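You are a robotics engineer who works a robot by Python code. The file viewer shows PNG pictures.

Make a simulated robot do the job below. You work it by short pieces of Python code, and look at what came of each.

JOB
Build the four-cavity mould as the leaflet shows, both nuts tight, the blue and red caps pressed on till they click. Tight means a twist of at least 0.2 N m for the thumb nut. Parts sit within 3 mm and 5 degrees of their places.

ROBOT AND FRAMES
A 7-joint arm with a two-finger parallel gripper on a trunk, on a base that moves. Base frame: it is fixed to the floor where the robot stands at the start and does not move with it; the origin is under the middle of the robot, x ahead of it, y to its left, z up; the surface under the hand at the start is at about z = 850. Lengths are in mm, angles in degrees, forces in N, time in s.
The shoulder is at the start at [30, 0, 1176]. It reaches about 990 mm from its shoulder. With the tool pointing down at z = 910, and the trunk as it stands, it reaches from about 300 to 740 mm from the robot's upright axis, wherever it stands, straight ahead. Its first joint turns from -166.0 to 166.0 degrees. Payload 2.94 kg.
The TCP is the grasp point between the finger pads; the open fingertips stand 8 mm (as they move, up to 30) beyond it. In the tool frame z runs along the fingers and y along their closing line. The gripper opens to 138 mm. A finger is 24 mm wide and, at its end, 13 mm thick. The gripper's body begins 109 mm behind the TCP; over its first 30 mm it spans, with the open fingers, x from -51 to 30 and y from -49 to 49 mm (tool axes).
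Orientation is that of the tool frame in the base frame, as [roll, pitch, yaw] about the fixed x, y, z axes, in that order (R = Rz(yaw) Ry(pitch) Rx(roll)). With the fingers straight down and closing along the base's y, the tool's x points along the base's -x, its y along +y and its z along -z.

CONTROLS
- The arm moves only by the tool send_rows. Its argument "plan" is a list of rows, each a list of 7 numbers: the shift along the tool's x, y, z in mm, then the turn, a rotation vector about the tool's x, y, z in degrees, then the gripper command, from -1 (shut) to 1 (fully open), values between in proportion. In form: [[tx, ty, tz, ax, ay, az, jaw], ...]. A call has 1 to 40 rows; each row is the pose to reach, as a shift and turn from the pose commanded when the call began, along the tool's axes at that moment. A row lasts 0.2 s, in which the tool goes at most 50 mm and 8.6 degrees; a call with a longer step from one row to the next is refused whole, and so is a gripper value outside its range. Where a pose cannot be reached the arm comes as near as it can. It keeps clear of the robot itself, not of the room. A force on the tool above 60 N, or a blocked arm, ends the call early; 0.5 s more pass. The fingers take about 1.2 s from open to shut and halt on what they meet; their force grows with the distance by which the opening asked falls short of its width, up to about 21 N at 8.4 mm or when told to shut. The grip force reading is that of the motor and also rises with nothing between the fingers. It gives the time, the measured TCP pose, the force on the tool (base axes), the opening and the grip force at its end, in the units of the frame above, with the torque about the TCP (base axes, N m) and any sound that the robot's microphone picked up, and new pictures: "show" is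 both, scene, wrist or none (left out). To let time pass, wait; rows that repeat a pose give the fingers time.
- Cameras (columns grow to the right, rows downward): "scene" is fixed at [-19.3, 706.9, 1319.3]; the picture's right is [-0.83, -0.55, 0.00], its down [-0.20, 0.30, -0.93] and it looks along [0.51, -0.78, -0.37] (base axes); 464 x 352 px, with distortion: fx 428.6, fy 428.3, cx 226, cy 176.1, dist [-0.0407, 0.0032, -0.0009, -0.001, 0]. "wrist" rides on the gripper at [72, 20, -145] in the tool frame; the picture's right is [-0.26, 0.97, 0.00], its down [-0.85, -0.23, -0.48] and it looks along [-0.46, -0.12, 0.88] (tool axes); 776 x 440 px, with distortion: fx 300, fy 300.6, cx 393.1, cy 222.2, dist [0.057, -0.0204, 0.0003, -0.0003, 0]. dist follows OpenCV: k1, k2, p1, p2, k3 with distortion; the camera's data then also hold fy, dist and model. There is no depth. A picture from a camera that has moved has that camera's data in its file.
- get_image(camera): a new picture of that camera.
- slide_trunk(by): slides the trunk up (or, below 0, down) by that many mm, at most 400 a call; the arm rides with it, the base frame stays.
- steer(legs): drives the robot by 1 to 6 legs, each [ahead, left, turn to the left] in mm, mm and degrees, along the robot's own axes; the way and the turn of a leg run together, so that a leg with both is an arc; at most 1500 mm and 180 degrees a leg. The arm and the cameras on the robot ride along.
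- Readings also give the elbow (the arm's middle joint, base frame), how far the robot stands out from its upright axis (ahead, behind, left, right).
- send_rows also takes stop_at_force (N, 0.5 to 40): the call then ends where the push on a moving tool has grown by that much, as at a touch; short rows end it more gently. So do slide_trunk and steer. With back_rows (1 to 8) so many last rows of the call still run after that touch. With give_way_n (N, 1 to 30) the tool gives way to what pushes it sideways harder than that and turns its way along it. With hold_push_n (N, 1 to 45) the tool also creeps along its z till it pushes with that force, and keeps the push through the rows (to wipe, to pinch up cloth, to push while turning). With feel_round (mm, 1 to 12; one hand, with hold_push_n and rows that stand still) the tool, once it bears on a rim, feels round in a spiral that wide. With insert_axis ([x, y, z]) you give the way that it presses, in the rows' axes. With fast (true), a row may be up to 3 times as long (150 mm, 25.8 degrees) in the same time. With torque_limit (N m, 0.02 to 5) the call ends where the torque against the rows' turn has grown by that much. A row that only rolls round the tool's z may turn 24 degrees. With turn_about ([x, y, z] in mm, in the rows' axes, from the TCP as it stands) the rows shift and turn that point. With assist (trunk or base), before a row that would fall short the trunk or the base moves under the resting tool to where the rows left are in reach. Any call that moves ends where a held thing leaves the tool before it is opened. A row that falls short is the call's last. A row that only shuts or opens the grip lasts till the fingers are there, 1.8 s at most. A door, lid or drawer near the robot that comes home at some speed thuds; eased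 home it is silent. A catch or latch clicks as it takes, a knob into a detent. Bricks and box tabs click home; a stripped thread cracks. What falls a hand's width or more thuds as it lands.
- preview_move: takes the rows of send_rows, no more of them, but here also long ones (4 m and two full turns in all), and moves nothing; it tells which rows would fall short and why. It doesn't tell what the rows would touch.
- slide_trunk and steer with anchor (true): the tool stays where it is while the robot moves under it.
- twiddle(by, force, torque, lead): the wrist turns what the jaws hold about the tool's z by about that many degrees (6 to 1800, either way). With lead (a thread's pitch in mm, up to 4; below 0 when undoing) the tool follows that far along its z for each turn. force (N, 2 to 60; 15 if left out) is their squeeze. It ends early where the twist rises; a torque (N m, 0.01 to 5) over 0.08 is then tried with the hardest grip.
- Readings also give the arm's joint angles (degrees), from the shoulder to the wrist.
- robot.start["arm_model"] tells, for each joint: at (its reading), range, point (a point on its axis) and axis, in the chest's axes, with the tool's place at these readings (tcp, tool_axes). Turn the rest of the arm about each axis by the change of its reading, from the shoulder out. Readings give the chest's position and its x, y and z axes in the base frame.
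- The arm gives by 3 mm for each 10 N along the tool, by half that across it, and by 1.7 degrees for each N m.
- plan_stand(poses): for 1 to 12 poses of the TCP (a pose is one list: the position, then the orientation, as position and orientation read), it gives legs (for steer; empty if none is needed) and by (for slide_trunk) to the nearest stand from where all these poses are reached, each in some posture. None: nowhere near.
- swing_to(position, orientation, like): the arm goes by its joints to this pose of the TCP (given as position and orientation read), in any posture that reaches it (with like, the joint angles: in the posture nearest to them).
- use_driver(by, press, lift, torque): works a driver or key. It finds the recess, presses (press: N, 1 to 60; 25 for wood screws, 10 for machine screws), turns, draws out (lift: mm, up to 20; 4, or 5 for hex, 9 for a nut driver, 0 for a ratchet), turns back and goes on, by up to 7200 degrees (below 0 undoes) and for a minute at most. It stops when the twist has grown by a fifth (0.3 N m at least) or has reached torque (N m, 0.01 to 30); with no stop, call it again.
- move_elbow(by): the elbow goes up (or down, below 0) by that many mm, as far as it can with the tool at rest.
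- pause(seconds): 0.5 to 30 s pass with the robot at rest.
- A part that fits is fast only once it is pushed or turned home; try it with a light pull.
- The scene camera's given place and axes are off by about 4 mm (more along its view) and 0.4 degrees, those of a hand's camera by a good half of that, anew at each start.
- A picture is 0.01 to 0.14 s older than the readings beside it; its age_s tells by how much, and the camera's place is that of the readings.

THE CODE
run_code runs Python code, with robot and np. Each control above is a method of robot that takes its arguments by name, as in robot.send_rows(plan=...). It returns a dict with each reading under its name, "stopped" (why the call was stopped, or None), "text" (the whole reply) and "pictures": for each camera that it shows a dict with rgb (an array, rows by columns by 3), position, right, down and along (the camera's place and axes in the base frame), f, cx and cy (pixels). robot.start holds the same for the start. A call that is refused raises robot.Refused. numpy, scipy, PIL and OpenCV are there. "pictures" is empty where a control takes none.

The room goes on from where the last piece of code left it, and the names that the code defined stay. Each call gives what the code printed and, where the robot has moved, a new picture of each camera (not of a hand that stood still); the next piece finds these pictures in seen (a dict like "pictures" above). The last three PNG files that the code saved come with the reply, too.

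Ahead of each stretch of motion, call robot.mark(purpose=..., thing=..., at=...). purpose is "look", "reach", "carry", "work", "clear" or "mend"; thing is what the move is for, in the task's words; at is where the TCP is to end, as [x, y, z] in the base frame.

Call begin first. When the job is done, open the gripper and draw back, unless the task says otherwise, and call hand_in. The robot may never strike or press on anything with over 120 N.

Request:
begin()

```text
The code runs in /workdir/runs/start0.
t: 0.0
position: [264.1, -224.5, 1167.5]
orientation: [179.9, 0.0, 180.0]
wrist_force: [-0.1, 0.3, 0.3]
torque: [0.04, 0.01, 0.02]
finger_gap: 138.4
gripper_force: 0.1
joint angles: [8.1, -9.1, -32.0, 119.4, -5.2, 68.4, -37.9]
elbow: [-2.4, -13.5, 1536.1]
trunk travel left (down, up): [-397.0, 57.0]
robot x, y, heading: [4.3, 1.1, 0.2]
stands out: [315.0, 283.0, 283.0, 317.0]
chest position: [-0.9, -0.7, 1176.4]
chest axes: [[1.0, 0.0, 0.0], [0.0, 1.0, 0.0], [0.0, 0.0, 1.0]]
at 0 s; pictures: scene, wrist
```

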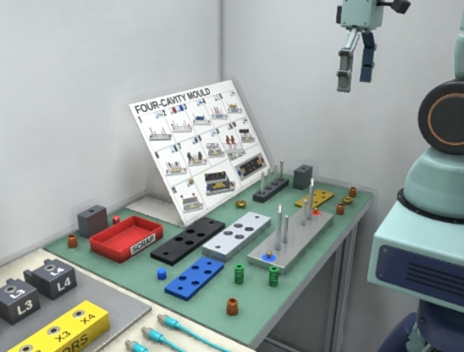

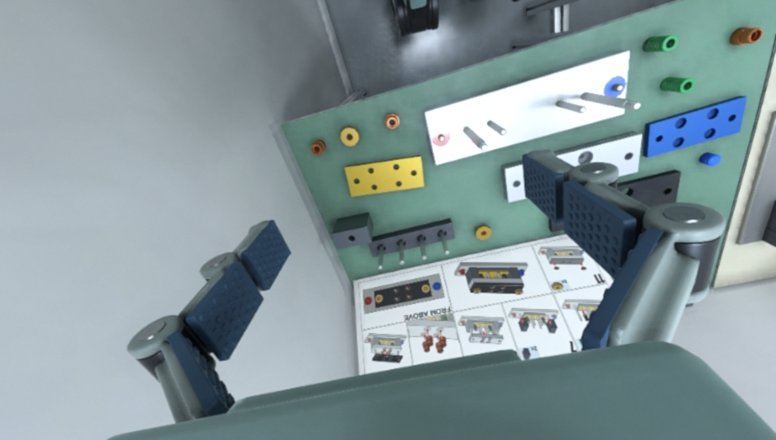

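```python
from PIL import Image
import cv2, json, os
print(robot.start.keys())
print(robot.start['text'])
print(robot.start['arm_model'])
for k,p in robot.start['pictures'].items():
    print(k,{a:b for a,b in p.items() if a!='rgb'})
sc=robot.start['pictures']['scene']['rgb']; wr=robot.start['pictures']['wrist']['rgb']
def up(img,box,s,name):
    x0,y0,x1,y1=box
    Image.fromarray(img[y0:y1,x0:x1]).resize((int((x1-x0)*s),int((y1-y0)*s)),Image.LANCZOS).save(name)
up(sc,(120,70,290,230),7,'a.png')
up(sc,(50,150,380,330),4,'b.png')
up(wr,(270,0,776,400),3,'c.png')
print(os.listdir('.'))
```

```text
dict_keys(['stopped', 'text', 't', 'position', 'orientation', 'wrist_force', 'torque', 'finger_gap', 'gripper_force', 'joint angles', 'elbow', 'trunk travel left (down, up)', 'robot x, y, heading', 'stands out', 'chest position', 'chest axes', 'pictures', 'arm_model'])
t: 0.0
position: [264.1, -224.5, 1167.5]
orientation: [179.9, 0.0, 180.0]
wrist_force: [-0.1, 0.3, 0.3]
torque: [0.04, 0.01, 0.02]
finger_gap: 138.4
gripper_force: 0.1
joint angles: [8.1, -9.1, -32.0, 119.4, -5.2, 68.4, -37.9]
elbow: [-2.4, -13.5, 1536.1]
trunk travel left (down, up): [-397.0, 57.0]
robot x, y, heading: [4.3, 1.1, 0.2]
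stands out: [315.0, 283.0, 283.0, 317.0]
chest position: [-0.9, -0.7, 1176.4]
chest axes: [[1.0, 0.0, 0.0], [0.0, 1.0, 0.0], [0.0, 0.0, 1.0]]
{'at': [8.13, -9.07, -32.04, 119.35, -5.16, 68.43, -37.94], 'range': [[-164.0, 164.0], [-84.0, 118.0], [-147.0, 147.0], [2.0, 147.0], [-164.0, 164.0], [-115.0, 115.0], [-172.0, 172.0]], 'point': [[30.0, 0.0, -140.0], [30.0, 0.0, 0.0], [13.2, 2.4, 106.7], [-0.4, -14.0, 360.1], [89.7, -88.2, 350.6], [264.3, -224.3, 263.1], [264.3, -224.3, 193.1]], 'axis': [[0.0, 0.0, -1.0], [0.1414, 0.99, 0.0], [-0.156, 0.0223, 0.9875], [0.6385, 0.7651, 0.0836], [0.7334, -0.5718, -0.3676], [0.6149, 0.7886, 0.0], [0.0001, -0.0001, -1.0]], 'slides': [False, False, False, False, False, False, False], 'tcp': [264.3, -224.3, -8.9], 'tool_axes': [[-1.0, 0.0, -0.0001], [0.0, 1.0, -0.0001], [0.0001, -0.0001, -1.0]]}
scene {'position': array([ -19.3,  706.9, 1319.3]), 'right': array([-0.833 , -0.5532,  0.    ]), 'down': array([-0.2023,  0.3046, -0.9307]), 'along': array([ 0.5149, -0.7753, -0.3657]), 'f': 428.6, 'cx': 226.0, 'cy': 176.1, 'fy': 428.3, 'dist': array([-0.0407,  0.0032, -0.0009, -0.001 ,  0.    ]), 'model': 'radial', 'age_s': 0.051}
wrist {'position': array([ 192.5, -204.4, 1312. ]), 'right': array([ 2.604e-01,  9.655e-01, -6.000e-04]), 'down': array([ 0.849 , -0.2287,  0.4762]), 'along': array([ 0.4597, -0.1246, -0.8793]), 'f': 300.0, 'cx': 393.1, 'cy': 222.2, 'fy': 300.6, 'dist': array([ 0.057 , -0.0204,  0.0003, -0.0003,  0.    ]), 'model': 'radial', 'age_s': 0.03}
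['now.json', '.link', '.new', 'a.png', '.mark', 'c.png', '.shown', 'printed.txt', 'pics', 'b.png']
at 0 s; pictures: a.png, b.png, c.png
```

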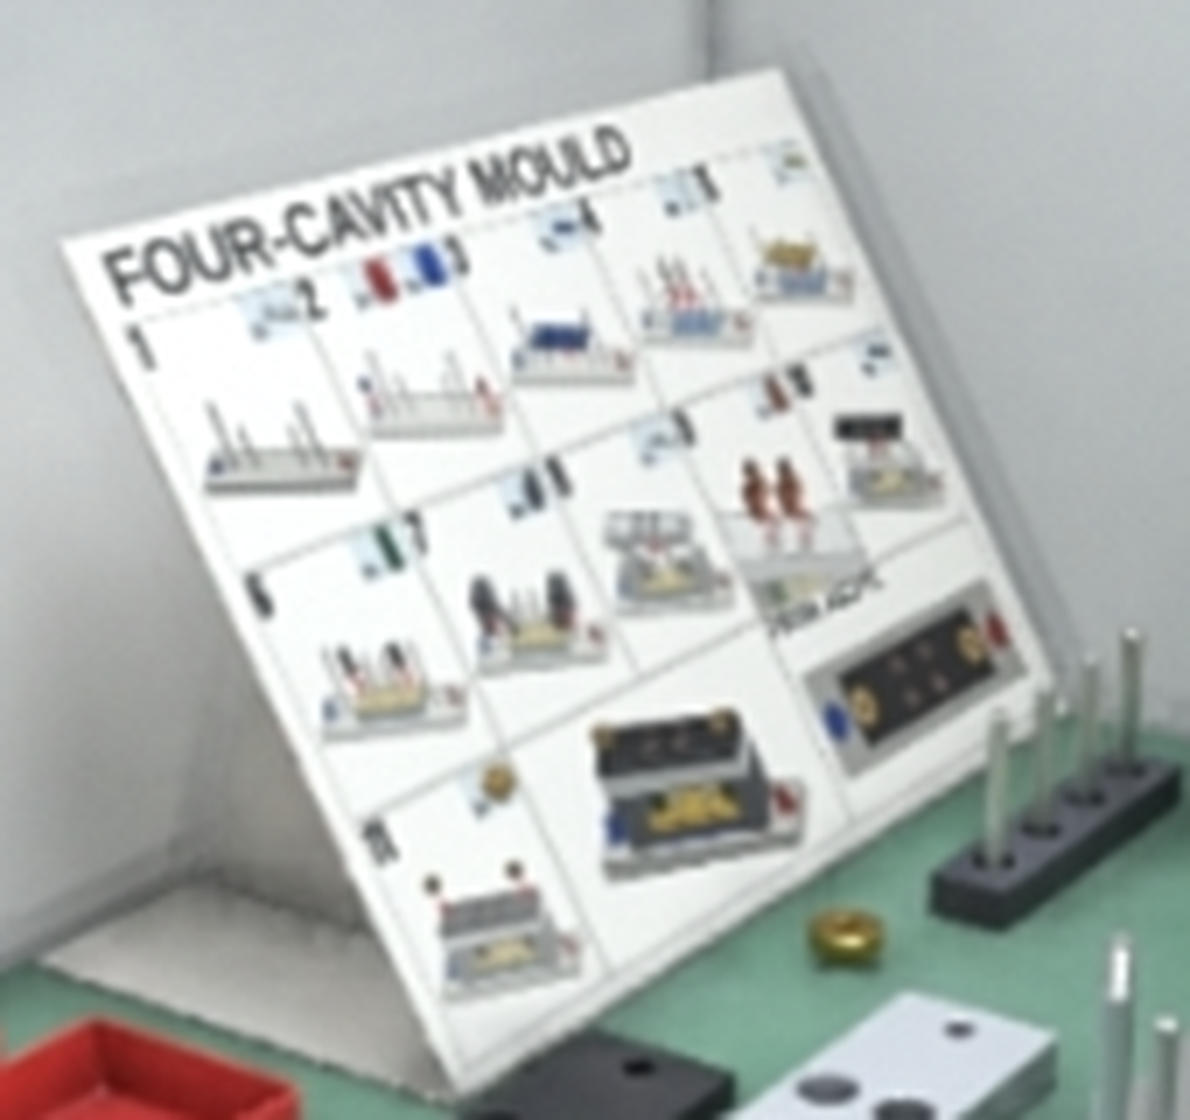

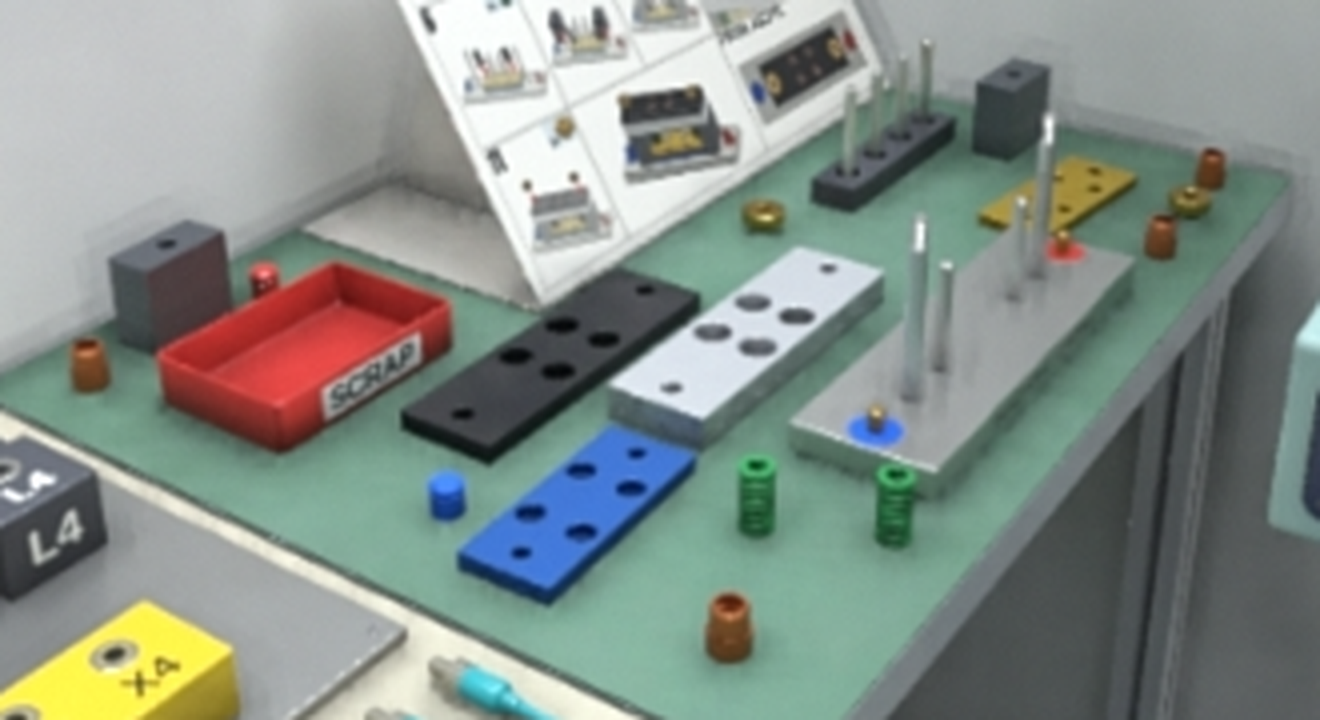

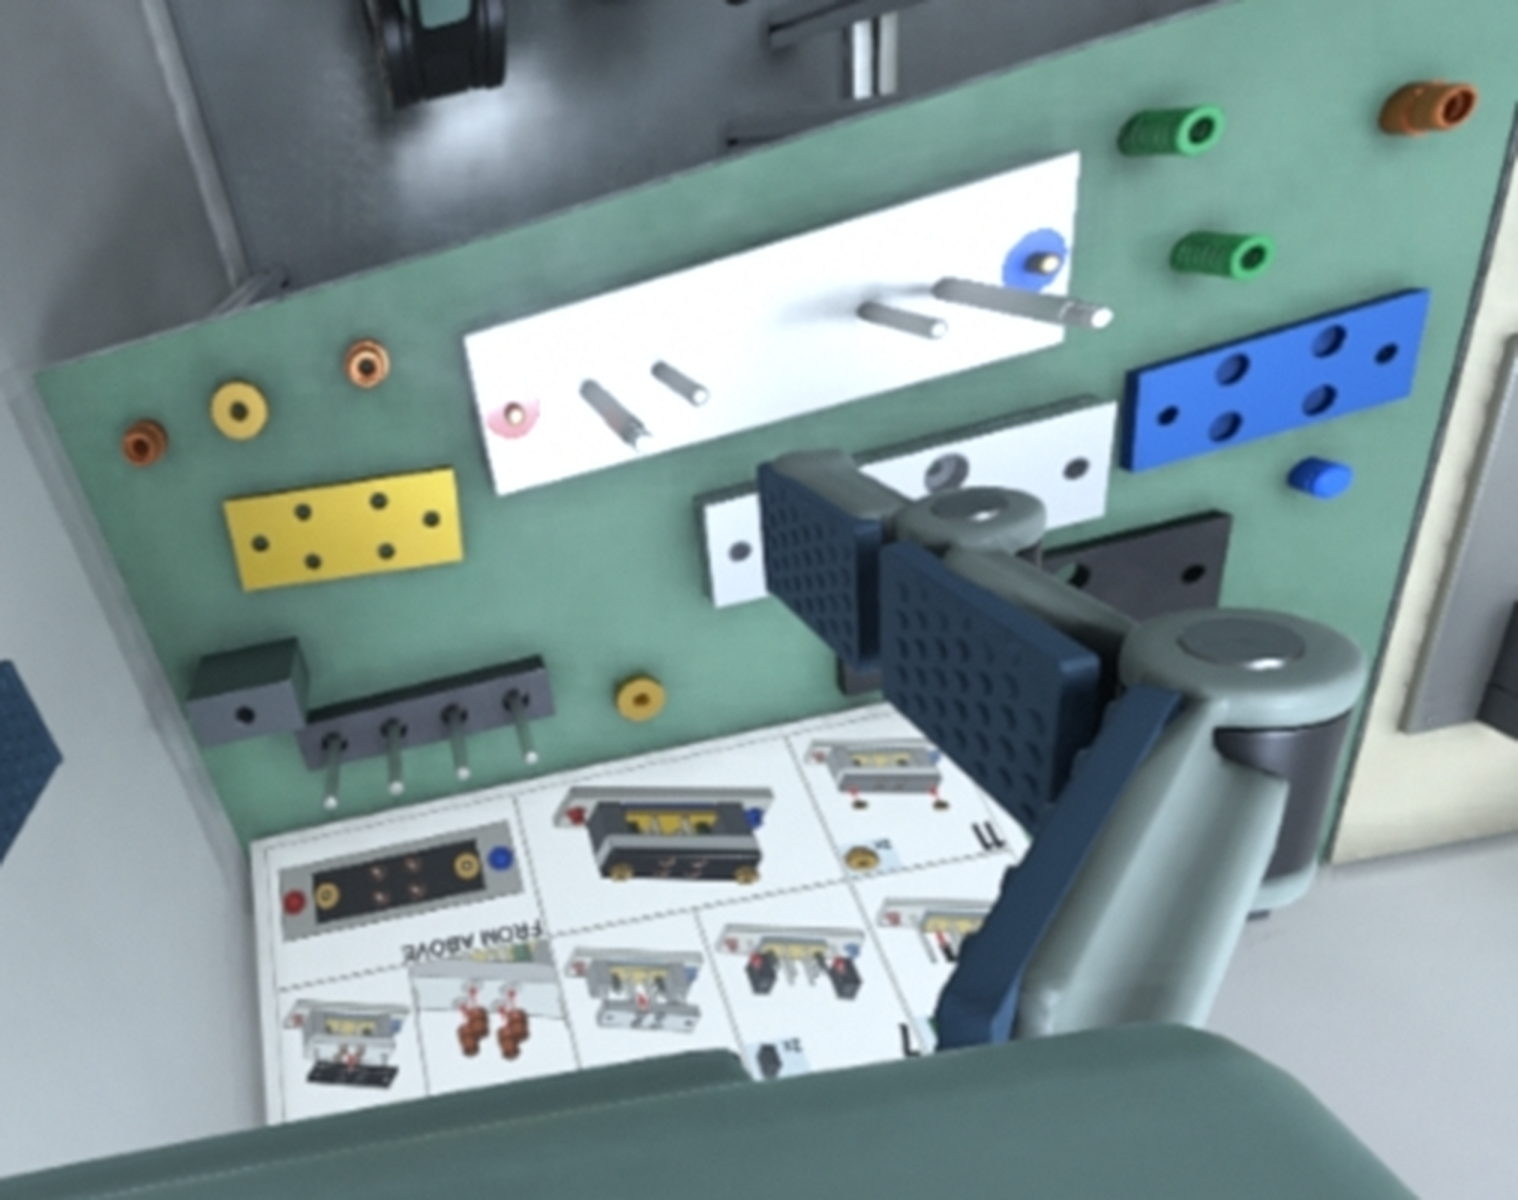

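```python
from scipy.spatial.transform import Rotation as Rot
import time
def KD(p):
    return np.array([[p['f'],0,p['cx']],[0,p.get('fy',p['f']),p['cy']],[0,0,1.]]),np.array(p['dist'],float)
def CR(p):
    M=np.array([p['right'],p['down'],p['along']],float)
    u,s,vt=np.linalg.svd(M); return u@vt
def ray(p,uv):
    K,D=KD(p)
    n=cv2.undistortPointsIter(np.array([[uv]],float),K,D,None,None,(3,50,1e-9))[0,0]
    d=CR(p).T@np.array([n[0],n[1],1.]); return d/np.linalg.norm(d)
def bp(p,uv,z):
    d=ray(p,uv); o=np.array(p['position'],float); return o+d*(z-o[2])/d[2]
def proj(p,X):
    X=np.atleast_2d(np.array(X,float)); K,D=KD(p)
    Xc=(X-np.array(p['position']))@CR(p).T
    r=cv2.projectPoints(Xc,np.zeros(3),np.zeros(3),K,D)[0][:,0]
    return r if len(r)>1 else r[0]
def tri(*obs):
    A=np.zeros((3,3)); b=np.zeros(3)
    for p,uv in obs:
        d=ray(p,uv); M=np.eye(3)-np.outer(d,d); A+=M; b+=M@np.array(p['position'])
    X=np.linalg.solve(A,b)
    return X,[np.round(proj(p,X)-np.array(uv),1) for p,uv in obs]
np.set_printoptions(precision=1,suppress=True,linewidth=160)
S0=robot.start['pictures']['scene']; W0=robot.start['pictures']['wrist']
def cs(x,y): return ((x+.5)/4-.5+50,(y+.5)/4-.5+150)
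def cw(x,y): return ((x+.5)/3-.5+270,(y+.5)/3-.5)
pairs={'blue stud':((877,411),(1047,263)),'red stud':((1063,237),(514,413)),'longL top':((920,217),(1101,316)),'longR top':((1048,116),(641,441)),
'shortL top':((947,264),(938,328)),'shortR top':((1021,200),(701,397)),'longL foot':((912,398),(944,289)),'spring1':((757,465),(1252,256)),'spring2':((896,475),(1200,130)),
'bushA':((731,602),(1458,103)),'bluecap':((447,480),(1328,479)),'nut1':((763,209),(641,699)),'nut2':((1189,195),(239,411)),'bushB':((1162,219),(367,366)),'bushC':((1212,153),(141,447)),
'blockR':((1013,74),(245,714)),'blueholeL':((521,553),(1386,353)),'blueholeR':((637,454),(1168,414)),'greyL':((671,387),(1076,468)),'greyR':((828,268),(739,551)),'blackL':((462,413),(1193,573)),
'pin1':((851,90),(531,758)),'pin4':((927,42),(331,802)),'baseFL':((937,470),(1079,153)),'baseBL':((791,424),(1063,340)),'baseFR':((1133,259),(466,337))}
for k,(a,b) in pairs.items():
    print(k,*tri((S0,cs(*a)),(W0,cw(*b))))
def ca(x,y): return ((x+.5)/7-.5+120,(y+.5)/7-.5+70)
print('leaf BR',tri((S0,ca(1060,712)),(W0,cw(251,843))))
for n,uv in dict(BL=(457,1100),BR=(1060,712)).items(): print(n,bp(S0,ca(*uv),850))
for n,uv,z in [('blockL',(167,243),900),('redcap',(264,270),868),('bushD',(88,345),872),('scrap',(285,410),875),('scrap',(160,352),875),('scrap',(335,262),875),('scrap',(452,305),875)]: print(n,bp(S0,cs(*uv),z))
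```

```text
blue stud [305.2  66.4 880.2] [array([0.7, 0.4]), array([0.5, 1.1])]
red stud [ 305.8 -164.4  880.1] [array([0.6, 0.2]), array([0.4, 0.9])]
longL top [305.2  30.1 969.1] [array([0.7, 0.4]), array([0.6, 1.4])]
longR top [ 306.4 -127.9  968.4] [array([0.7, 0.4]), array([0.6, 1.4])]
shortL top [305.2  -3.1 930.3] [array([0.6, 0.3]), array([0.4, 1. ])]
shortR top [306.  -94.4 930.9] [array([0.3, 0.1]), array([0.2, 0.5])]
longL foot [305.5  30.2 869.8] [array([0.2, 0.1]), array([0.1, 0.3])]
spring1 [324.3 144.6 885.3] [array([0.9, 0.6]), array([0.6, 1.3])]
spring2 [269.  116.4 885. ] [array([0.7, 0.3]), array([0.4, 1.1])]
bushA [287.8 222.7 875.6] [array([1. , 0.6]), array([0.6, 1.4])]
bluecap [448.9 213.2 867.9] [array([1.3, 1.2]), array([1.3, 1.9])]
nut1 [ 487.1 -123.1  867.1] [array([0.6, 0.5]), array([0.5, 1. ])]
nut2 [ 272.7 -291.9  867.5] [array([0.2, 0.1]), array([0.2, 0.4])]
bushB [ 267.5 -225.9  877.7] [array([0.5, 0.1]), array([0.4, 0.8])]
bushC [ 274.8 -340.7  878.9] [array([0.3, 0.1]), array([0.3, 0.5])]
blockR [ 414.9 -332.3  907.7] [array([0.4, 0.2]), array([0.4, 0.8])]
blueholeL [392.4 230.4 861.9] [array([0.8, 0.7]), array([0.7, 1.2])]
blueholeR [395.8 138.5 862. ] [array([0.8, 0.6]), array([0.6, 1.1])]
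greyL [407.4  92.8 872.5] [array([0.8, 0.6]), array([0.7, 1.2])]
greyR [407.5 -65.3 872.8] [array([0.6, 0.4]), array([0.5, 1. ])]
blackL [486.4 160.8 864.7] [array([0.9, 0.9]), array([0.9, 1.4])]
pin1 [ 465.9 -192.8  929.3] [array([0.4, 0.3]), array([0.3, 0.8])]
pin4 [ 465.4 -299.   930.7] [array([0.4, 0.3]), array([0.4, 0.9])]
baseFL [266.2  81.2 869.7] [array([0.2, 0.1]), array([0.1, 0.3])]
baseBL [343.6  83.2 868.7] [array([0.5, 0.3]), array([0.3, 0.7])]
baseFR [ 268.  -178.8  870.4] [array([0.3, 0.1]), array([0.2, 0.5])]
leaf BR (array([ 534.4, -375. ,  859.1]), [array([0.5, 0.4]), array([0.4, 1. ])])
BL [543.9  30.1 850. ]
BR [ 548.3 -398.7  850. ]
blockL [705.2 158.2 900. ]
redcap [685.2 108.8 868. ]
bushD [690.8 227.4 872. ]
scrap [552.3 218.  875. ]
scrap [648.7 214.2 875. ]
scrap [647.8  88.1 875. ]
scrap [556.8  90.2 875. ]
at 0 s; pictures: none, as the robot has not moved
```

```python
def bpy(p,uv,y):
    d=ray(p,uv); o=np.array(p['position'],float); return o+d*(y-o[1])/d[1]
print(bp(S0,ca(457,1100),858),bp(S0,ca(1060,712),858))
print(bpy(S0,ca(62,238),42),bpy(S0,ca(780,68),-377))
print(open('now.json').read()[:1500])
print(os.listdir('pics'))
print([m for m in dir(robot) if not m.startswith('_')])
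def RofO(o): return Rot.from_euler('xyz',o,degrees=True).as_matrix()
def OofR(R): return Rot.from_matrix(R).as_euler('xyz',degrees=True)
R0=RofO(robot.start['orientation']); P0=np.array(robot.start['position'])
print(np.round(R0.T@(W0['position']-P0),2), np.array2string(CR(W0)@R0,precision=4))
```

```text
[534.3  41.7 858. ] [ 538.6 -379.9  858. ]
[ 682.1   42.  1122.2] [ 682.6 -377.  1121.8]
{"scene": "pics/001_scene", "wrist": "pics/001_wrist"}
['001_scene.png', '000_scene.png', '000_wrist.json', '000_scene.json', '001_wrist.json', '001_wrist.png', '000_wrist.png', '001_scene.json']
['Refused', 'start']
[  71.6   20.4 -144.5] [[-0.2604  0.9655  0.0023]
 [-0.849  -0.2279 -0.4767]
 [-0.4597 -0.1261  0.8791]]
at 0 s; pictures: none, as the robot has not moved
```

```python
CAM_T=np.array([71.6,20.3,-144.6]); CAM_R=CR(W0)@R0   # rows: cam axes in tool frame
def simcam(P,R):
    p=dict(W0); p['position']=np.array(P)+R@CAM_T; M=CAM_R@R.T; p['right'],p['down'],p['along']=M; return p
def Rz(a): return Rot.from_euler('z',a,degrees=True).as_matrix()
def Ry(a): return Rot.from_euler('y',a,degrees=True).as_matrix()
def Rx(a): return Rot.from_euler('x',a,degrees=True).as_matrix()
RD=np.diag([-1.,1,-1])
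def Rdown(psi): return Rz(psi)@RD    # psi=0: as at the start (camera on the robot's side)
cur={'r':robot.start,'jaw':1.0}
def pose():
    r=cur['r']; return np.array(r['position'],float),RofO(r['orientation'])
def jawof(g): return float(np.clip(g/138.4*2-1,-1,1))
def mkrows(wps,step=45,astep=8,P=None,R=None,jaw=None):
    if P is None: P,R=pose()
    j=cur['jaw'] if jaw is None else jaw
    rows=[]; p,r=P.copy(),R.copy()
    for w in wps:
        q=np.array(w[0],float); s=w[1] if w[1] is not None else r; k=j if len(w)<3 or w[2] is None else w[2]
        st=w[3] if len(w)>3 else step
        rv=Rot.from_matrix(r.T@s).as_rotvec()
        n=int(max(1,np.ceil(np.linalg.norm(q-p)/st),np.ceil(np.degrees(np.linalg.norm(rv))/astep)))
        for i in range(1,n+1):
            t=i/n; pp=p+(q-p)*t; rr=r@Rot.from_rotvec(rv*t).as_matrix()
            rows.append([*map(float,R.T@(pp-P)),*map(float,Rot.from_matrix(R.T@rr).as_rotvec(degrees=True)),float(j+(k-j)*t)])
        p,r,j=q,s,k
    return rows
LOG=[]
def rep(r):
    cur['r']=r
    t=r['text']
    keep=[l for l in t.split('\n') if not l.startswith(('elbow','stands out','chest axes','chest position','robot x'))]
    print(' | '.join(keep))
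    if 'wrist' in r.get('pictures',{}): LOG.append((r['pictures']['wrist'],np.array(r['position']),RofO(r['orientation'])))
    return r
def send(rows,**kw):
    r=robot.send_rows(plan=rows,**kw); cur['jaw']=rows[-1][6]; return rep(r)
def go(wps,step=45,astep=8,**kw):
    return send(mkrows(wps,step,astep),**kw)
LB=np.array([536,42,858.]); LU=np.array([0,-420,0.]); LV=np.array([146,0,264.])
ims=[]
for a,camp in [(35,(400,-168,1190)),(45,(385,-168,1140)),(40,(410,-168,1150)),(25,(440,-168,1230))]:
    R=Ry(-a)@Rdown(15.5); P=np.array(camp)-R@CAM_T; p=simcam(P,R); im=wr.copy()
    for u in np.linspace(0,1,6):
        q=proj(p,[LB+LU*u+LV*v for v in np.linspace(0,1,10)]); cv2.polylines(im,[q.astype(np.int32)],False,(255,0,0),2)
    for v in [0,.3,.6,.9,1]:
        q=proj(p,[LB+LU*u+LV*v for u in np.linspace(0,1,10)]); cv2.polylines(im,[q.astype(np.int32)],False,(255,0,0),2)
    ims.append(im); n=np.array([-.875,0,.484]); print(a,P,[(P+R@np.array(t)-LB)@n for t in [(0,80,10),(0,-80,10),(-51,0,-109)]])
Image.fromarray(np.vstack([np.hstack(ims[:2]),np.hstack(ims[2:])])).save('a.png')
```

```text
35 [ 543.9 -168.4 1114.2] [np.float64(117.51009526373586), np.float64(98.73298441889364), np.float64(193.4431187241288)]
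45 [ 539.9 -168.4 1090.4] [np.float64(105.3839420865634), np.float64(93.56222487759972), np.float64(200.2395086699709)]
40 [ 560.  -168.4 1087.1] [np.float64(88.25301780875164), np.float64(72.89516250575747), np.float64(173.9735051647642)]
25 [ 568.6 -168.4 1130.4] [np.float64(107.8489420103402), np.float64(82.68697054096323), np.float64(162.5522358538384)]
at 0 s; pictures: a.png
```

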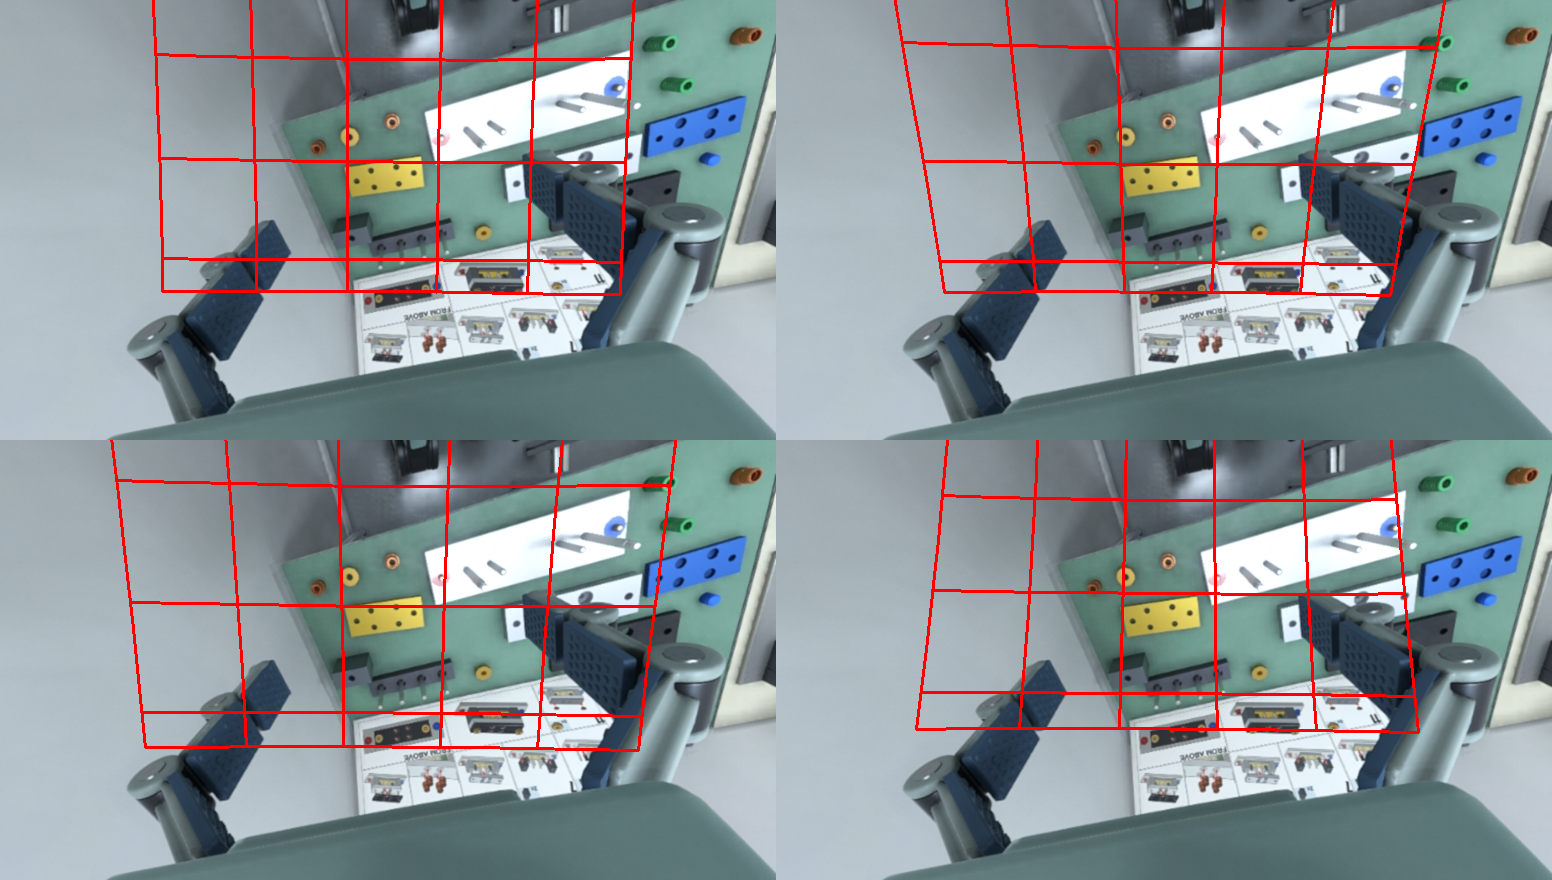

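```python
def pv(wps):
    rows=mkrows(wps,step=1e4,astep=170)
    r=robot.preview_move(plan=rows); return r['text']
def ps(poses):
    r=robot.plan_stand(poses=[[*map(float,p),*map(float,OofR(R))] for p,R in poses]); return r['text'] if r else r
for nm,p in [('base',(305,-49,880)),('basehi',(305,-49,1010)),('red',(685,109,868)),('blockL',(705,158,890)),('bushD',(691,227,868)),('blockR',(415,-332,890)),('bushB',(267,-226,868)),('spring2',(269,116,875))]:
    for psi in (-90,0,90):
        print(nm,psi,pv([((p[0],p[1],1100),Rdown(psi)),(p,Rdown(psi))]).replace('\n',' | ')[:420])
```

```text
base -90 every row is in reach
base 0 every row is in reach
base 90 every row is in reach
basehi -90 every row is in reach
basehi 0 every row is in reach
basehi 90 every row is in reach
red -90 every row is in reach
red 0 every row is in reach
red 90 every row is in reach
blockL -90 would fall short: row 1 (row 1: the arm is stretched; short by 9.0 mm and 1.0 degrees; another posture of the arm reaches the last pose; with assist the robot looks for a place from which the rows are in reach)
blockL 0 would fall short: row 1 (row 1: the arm is stretched; short by 9.0 mm and 0.0 degrees; another posture of the arm reaches the last pose; with assist the robot looks for a place from which the rows are in reach)
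blockL 90 would fall short: row 1 (row 1: the arm is stretched; short by 9.0 mm and 1.0 degrees; another posture of the arm reaches the last pose; with assist the robot looks for a place from which the rows are in reach)
bushD -90 would fall short: row 1, 2 (row 1: the arm is stretched; short by 15.0 mm and 2.0 degrees; another posture of the arm reaches the last pose; with assist the robot looks for a place from which the rows are in reach)
bushD 0 would fall short: row 1, 2 (row 1: the arm is stretched; short by 15.0 mm and 0.0 degrees; another posture of the arm reaches the last pose; with assist the robot looks for a place from which the rows are in reach)
bushD 90 would fall short: row 1, 2 (row 1: the arm is stretched; short by 15.0 mm and 2.0 degrees; another posture of the arm reaches the last pose; with assist the robot looks for a place from which the rows are in reach)
blockR -90 every row is in reach
blockR 0 every row is in reach
blockR 90 every row is in reach
bushB -90 every row is in reach
bushB 0 every row is in reach
bushB 90 every row is in reach
spring2 -90 every row is in reach
spring2 0 every row is in reach
spring2 90 every row is in reach
at 0 s; pictures: scene, wrist
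```

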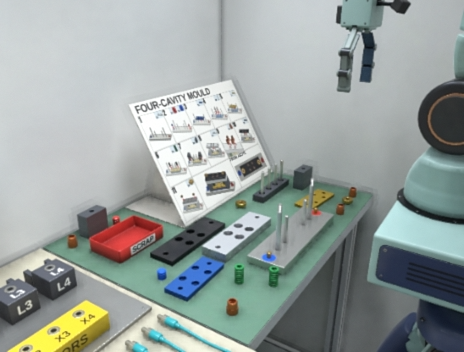

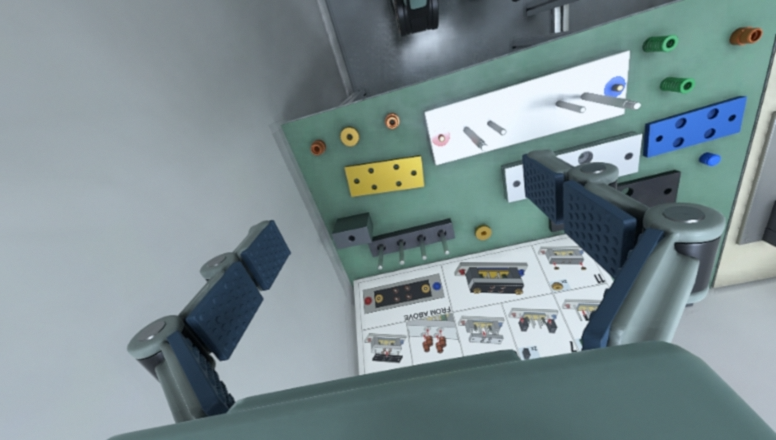

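```python
R=Ry(-40)@Rdown(15.5); P=np.array([407,-160,1160])-R@CAM_T
print(P); print(pv([(P,R)]))
robot.mark(purpose='look',thing='leaflet',at=list(map(float,P)))
r=go([(P,R,1.0)],show='both')
def rectify(p,s=3.5,u0=0,u1=1,v0=0,v1=1):
    w=int(420*s*(u1-u0)); h=int(302*s*(v1-v0))
    U,V=np.meshgrid(np.linspace(u0,u1,w),np.linspace(v1,v0,h))
    X=LB+U[...,None]*LU+V[...,None]*LV
    q=proj(p,X.reshape(-1,3)).reshape(h,w,2).astype(np.float32)
    return cv2.remap(p['rgb'],q[...,0],q[...,1],cv2.INTER_LANCZOS4)
L1=r['pictures']['wrist']
Image.fromarray(rectify(L1,3.6,-.02,1.02,0,1.02)).save('a.png')
```

```text
[ 557.  -160.4 1097.1]
every row is in reach
t: 1.9 | position: [556.7, -161.8, 1092.3] | orientation: [-167.1, 37.9, -160.1] | wrist_force: [0.4, -0.3, 0.8] | torque: [-0.01, 0.01, -0.04] | finger_gap: 138.4 | gripper_force: 0.2 | joint angles: [9.5, 13.1, -16.4, 121.3, 66.3, 20.4, -98.3] | joints allow a turn about the tool's z of: [280.0, -200.0] | trunk travel left (down, up): [-397.0, 57.0]
at 2 s; pictures: scene, wrist, a.png
```

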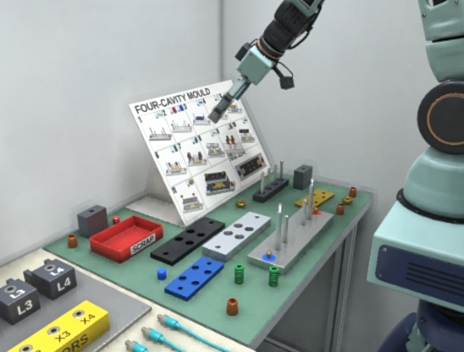

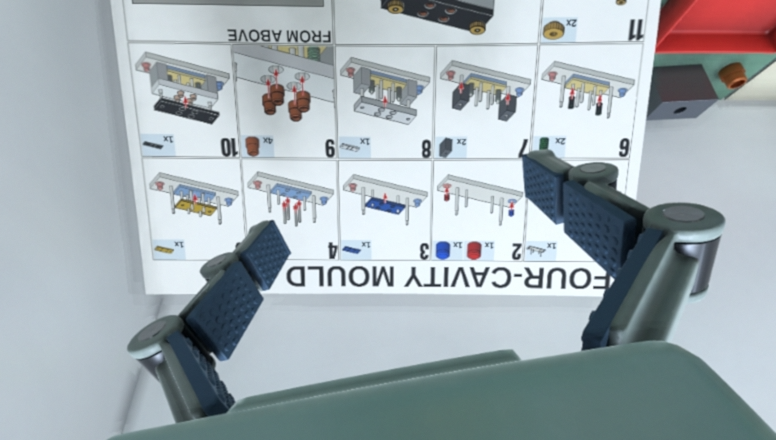

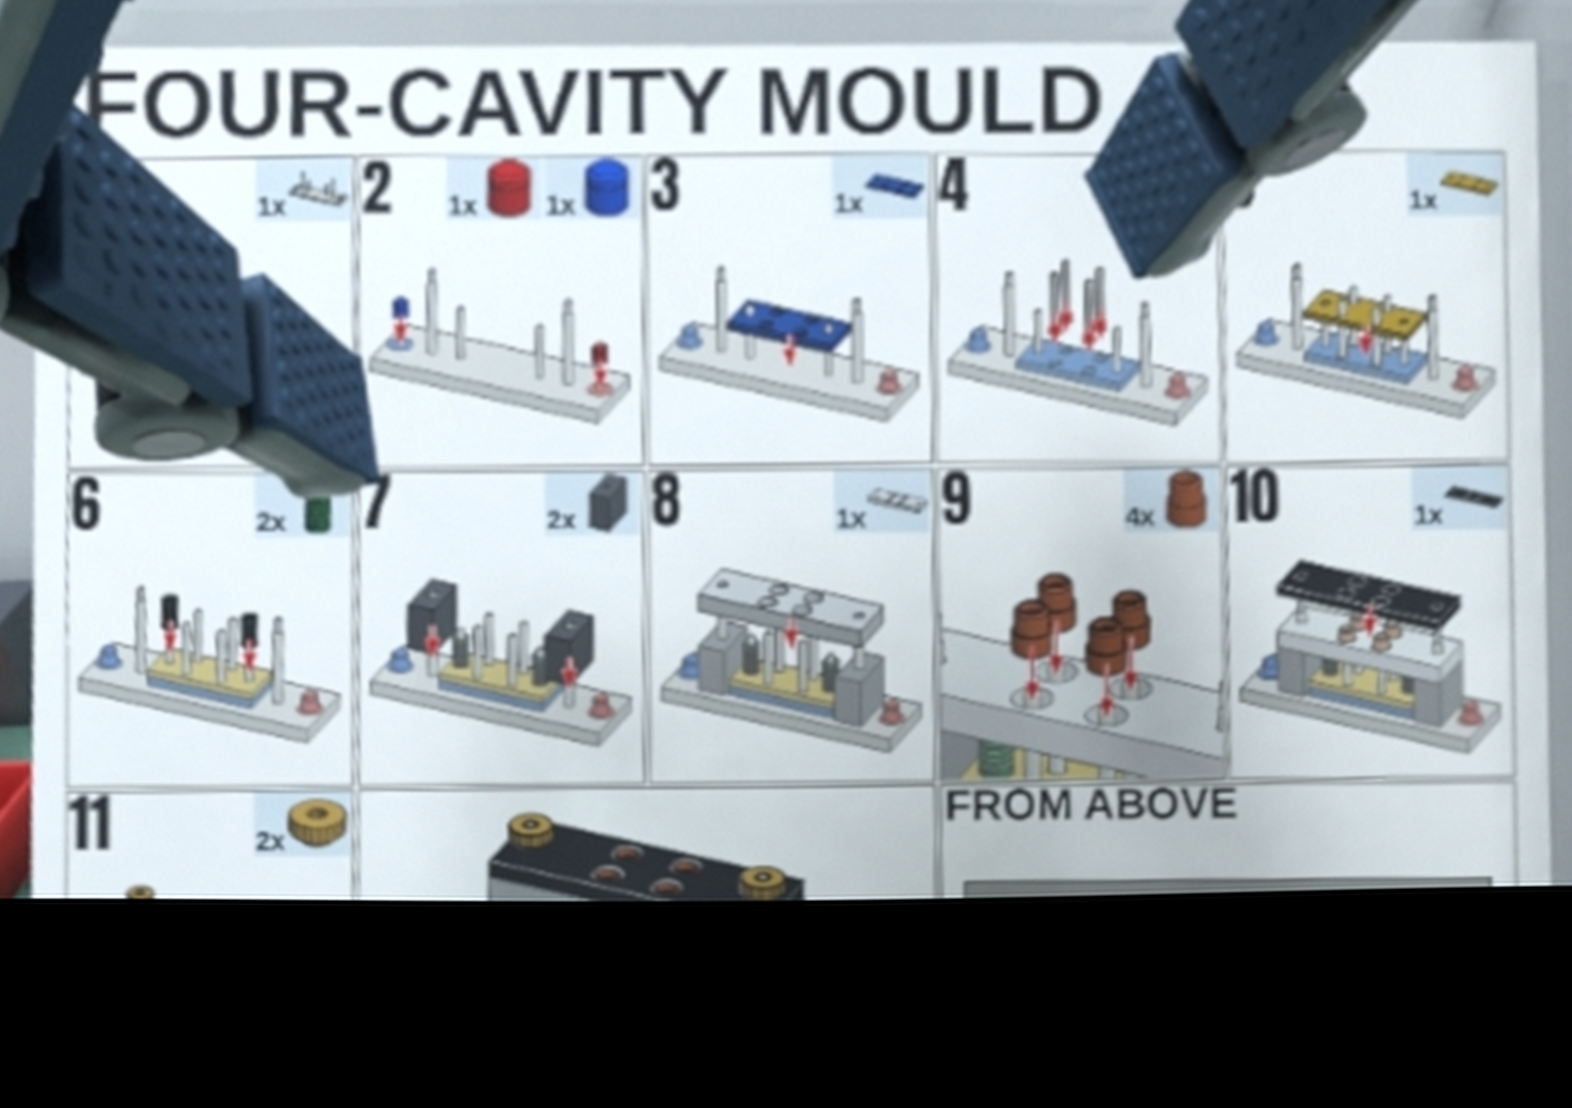

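```python
def snap(cam='wrist',n=4):
    acc=[];
    for i in range(n):
        r=robot.get_image(camera=cam); acc.append(r['pictures'][cam]['rgb'].astype(float))
    p=dict(r['pictures'][cam]); p['rgb']=np.clip(np.mean(acc,0)+.5,0,255).astype(np.uint8)
    return p,r
L1,r=snap(n=6); print(r['text']); print(r.keys()); print({a:b for a,b in L1.items() if a!='rgb'})
Image.fromarray(rectify(L1,6,.4,1.0,.6,.92)).save('a.png')
Image.fromarray(rectify(L1,6,0,.6,.3,.62)).save('b.png')
Image.fromarray(rectify(L1,6,.4,1,.2,.62)).save('c.png')
```

```text
taken
dict_keys(['stopped', 'text', 'taken', 'pictures'])
{'position': array([ 406.4, -161.2, 1157.5]), 'right': array([-0.,  1., -0.]), 'down': array([0.4, 0. , 0.9]), 'along': array([ 0.9, -0. , -0.4]), 'f': 300.0, 'cx': 393.1, 'cy': 222.2, 'fy': 300.6, 'dist': array([ 0.1, -0. ,  0. , -0. ,  0. ]), 'model': 'radial', 'age_s': 0.021}
at 2 s; pictures: a.png, b.png, c.png
```

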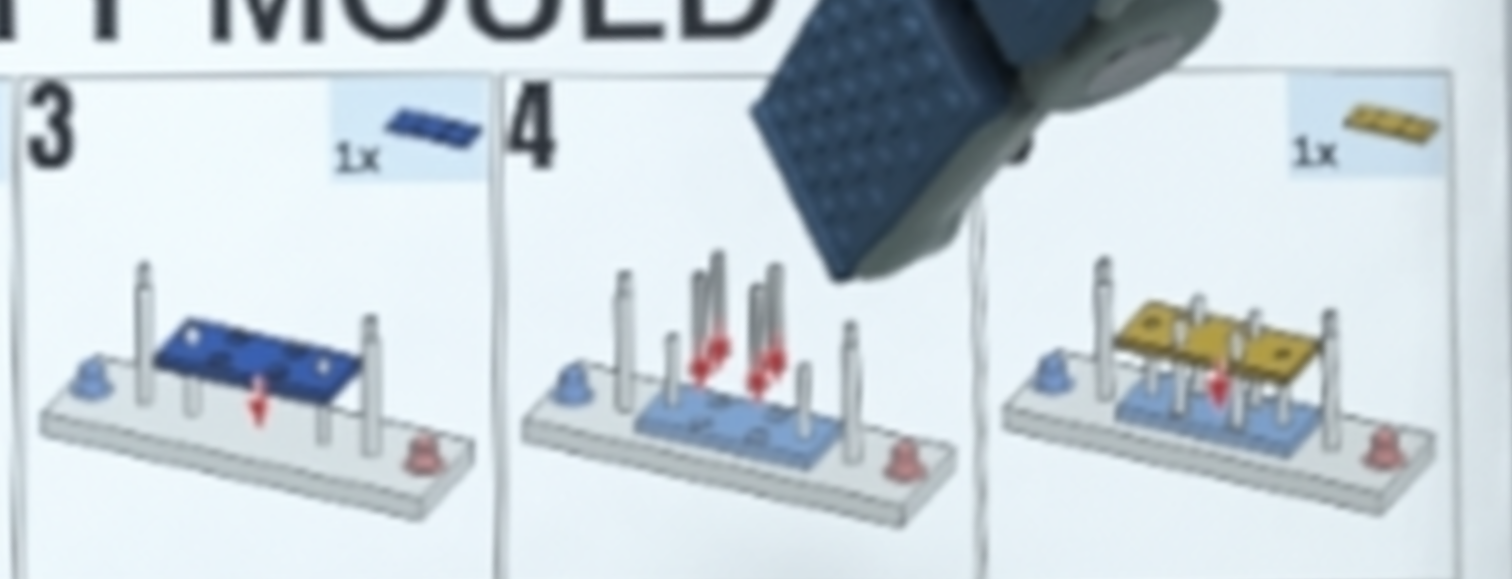

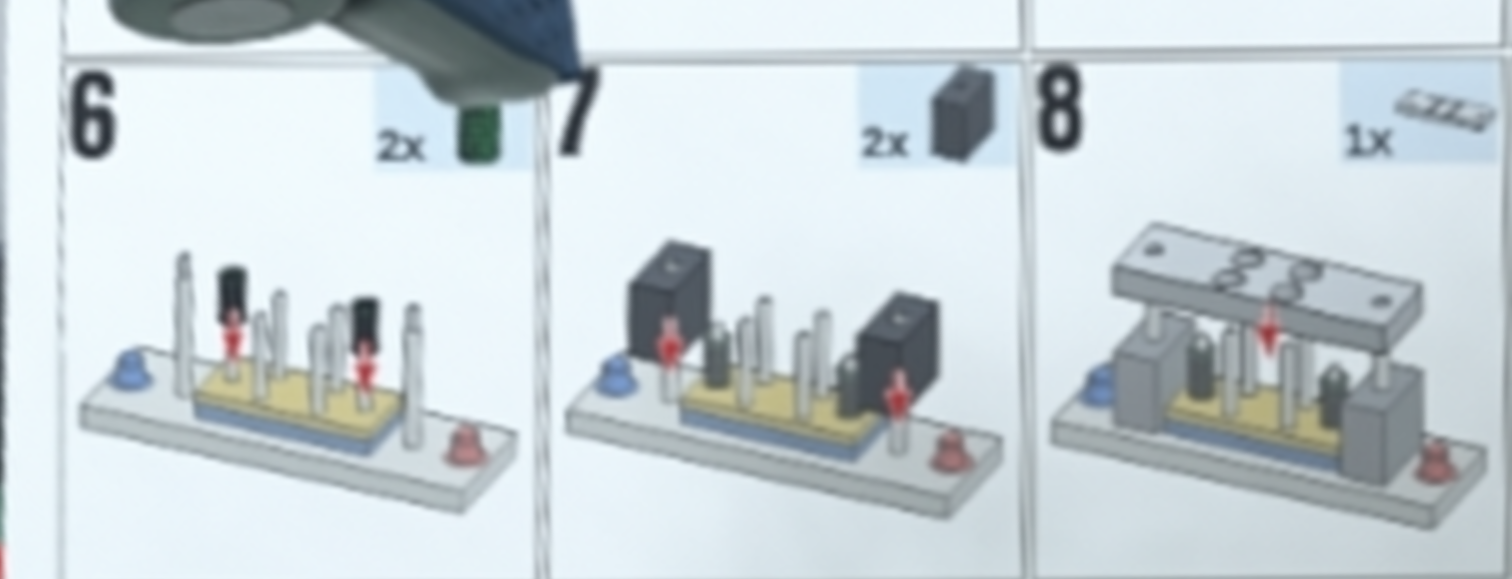

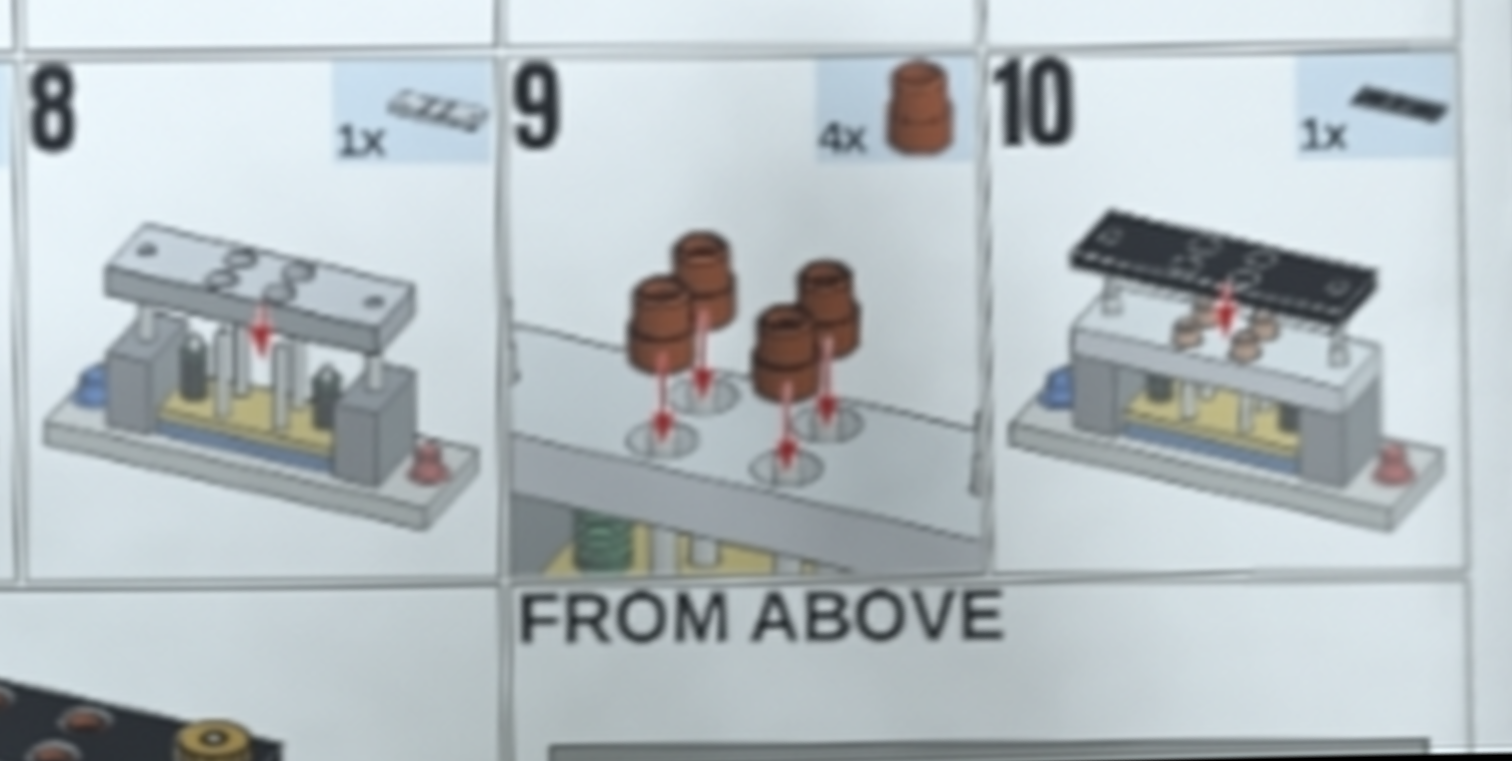

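```python
np.set_printoptions(precision=2,suppress=True,linewidth=160)
print(LOG[-1][0]['position'],L1['position'], np.array2string(CR(LOG[-1][0])-CR(L1),precision=4))
p,P,R=LOG[-1]; print(R.T@(p['position']-P), np.array2string(CR(p)@R,precision=4))
S1,_=snap('scene',8)
for uv in [(0,378),(300,225),(1290,172),(860,715),(0,405),(640,715),(305,232),(540,305),(400,185)]: print(uv,bp(S1,cs(*uv),855))
print(bpy(L1,(734,78),227),bp(L1,(734,72),878),bp(L1,(681,111),907))
up(S1['rgb'],(55,190,175,270),11,'a.png')
up(L1['rgb'],(630,0,776,140),7,'b.png')
up(S1['rgb'],(195,0,345,135),8,'c.png')
```

```text
[ 406.4 -161.2 1157.5] [ 406.4 -161.2 1157.5] [[0. 0. 0.]
 [0. 0. 0.]
 [0. 0. 0.]]
[  71.31   19.58 -146.2 ] [[-0.2612  0.9653 -0.0001]
 [-0.8487 -0.2297 -0.4765]
 [-0.4599 -0.1244  0.8792]]
(0, 378) [727.22 258.38 855.  ]
(300, 225) [733.57  35.13 855.  ]
(1290, 172) [ 236.41 -394.3   855.  ]
(860, 715) [224.43 230.82 855.  ]
(0, 405) [703.57 275.23 855.  ]
(640, 715) [296.01 278.13 855.  ]
(305, 232) [723.48  40.62 855.  ]
(540, 305) [540.87  34.48 855.  ]
(400, 185) [723.74 -45.73 855.  ]
[675.5  227.   868.06] [658.25 205.54 878.  ] [685.38 162.89 907.  ]
at 2 s; pictures: a.png, b.png, c.png
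```

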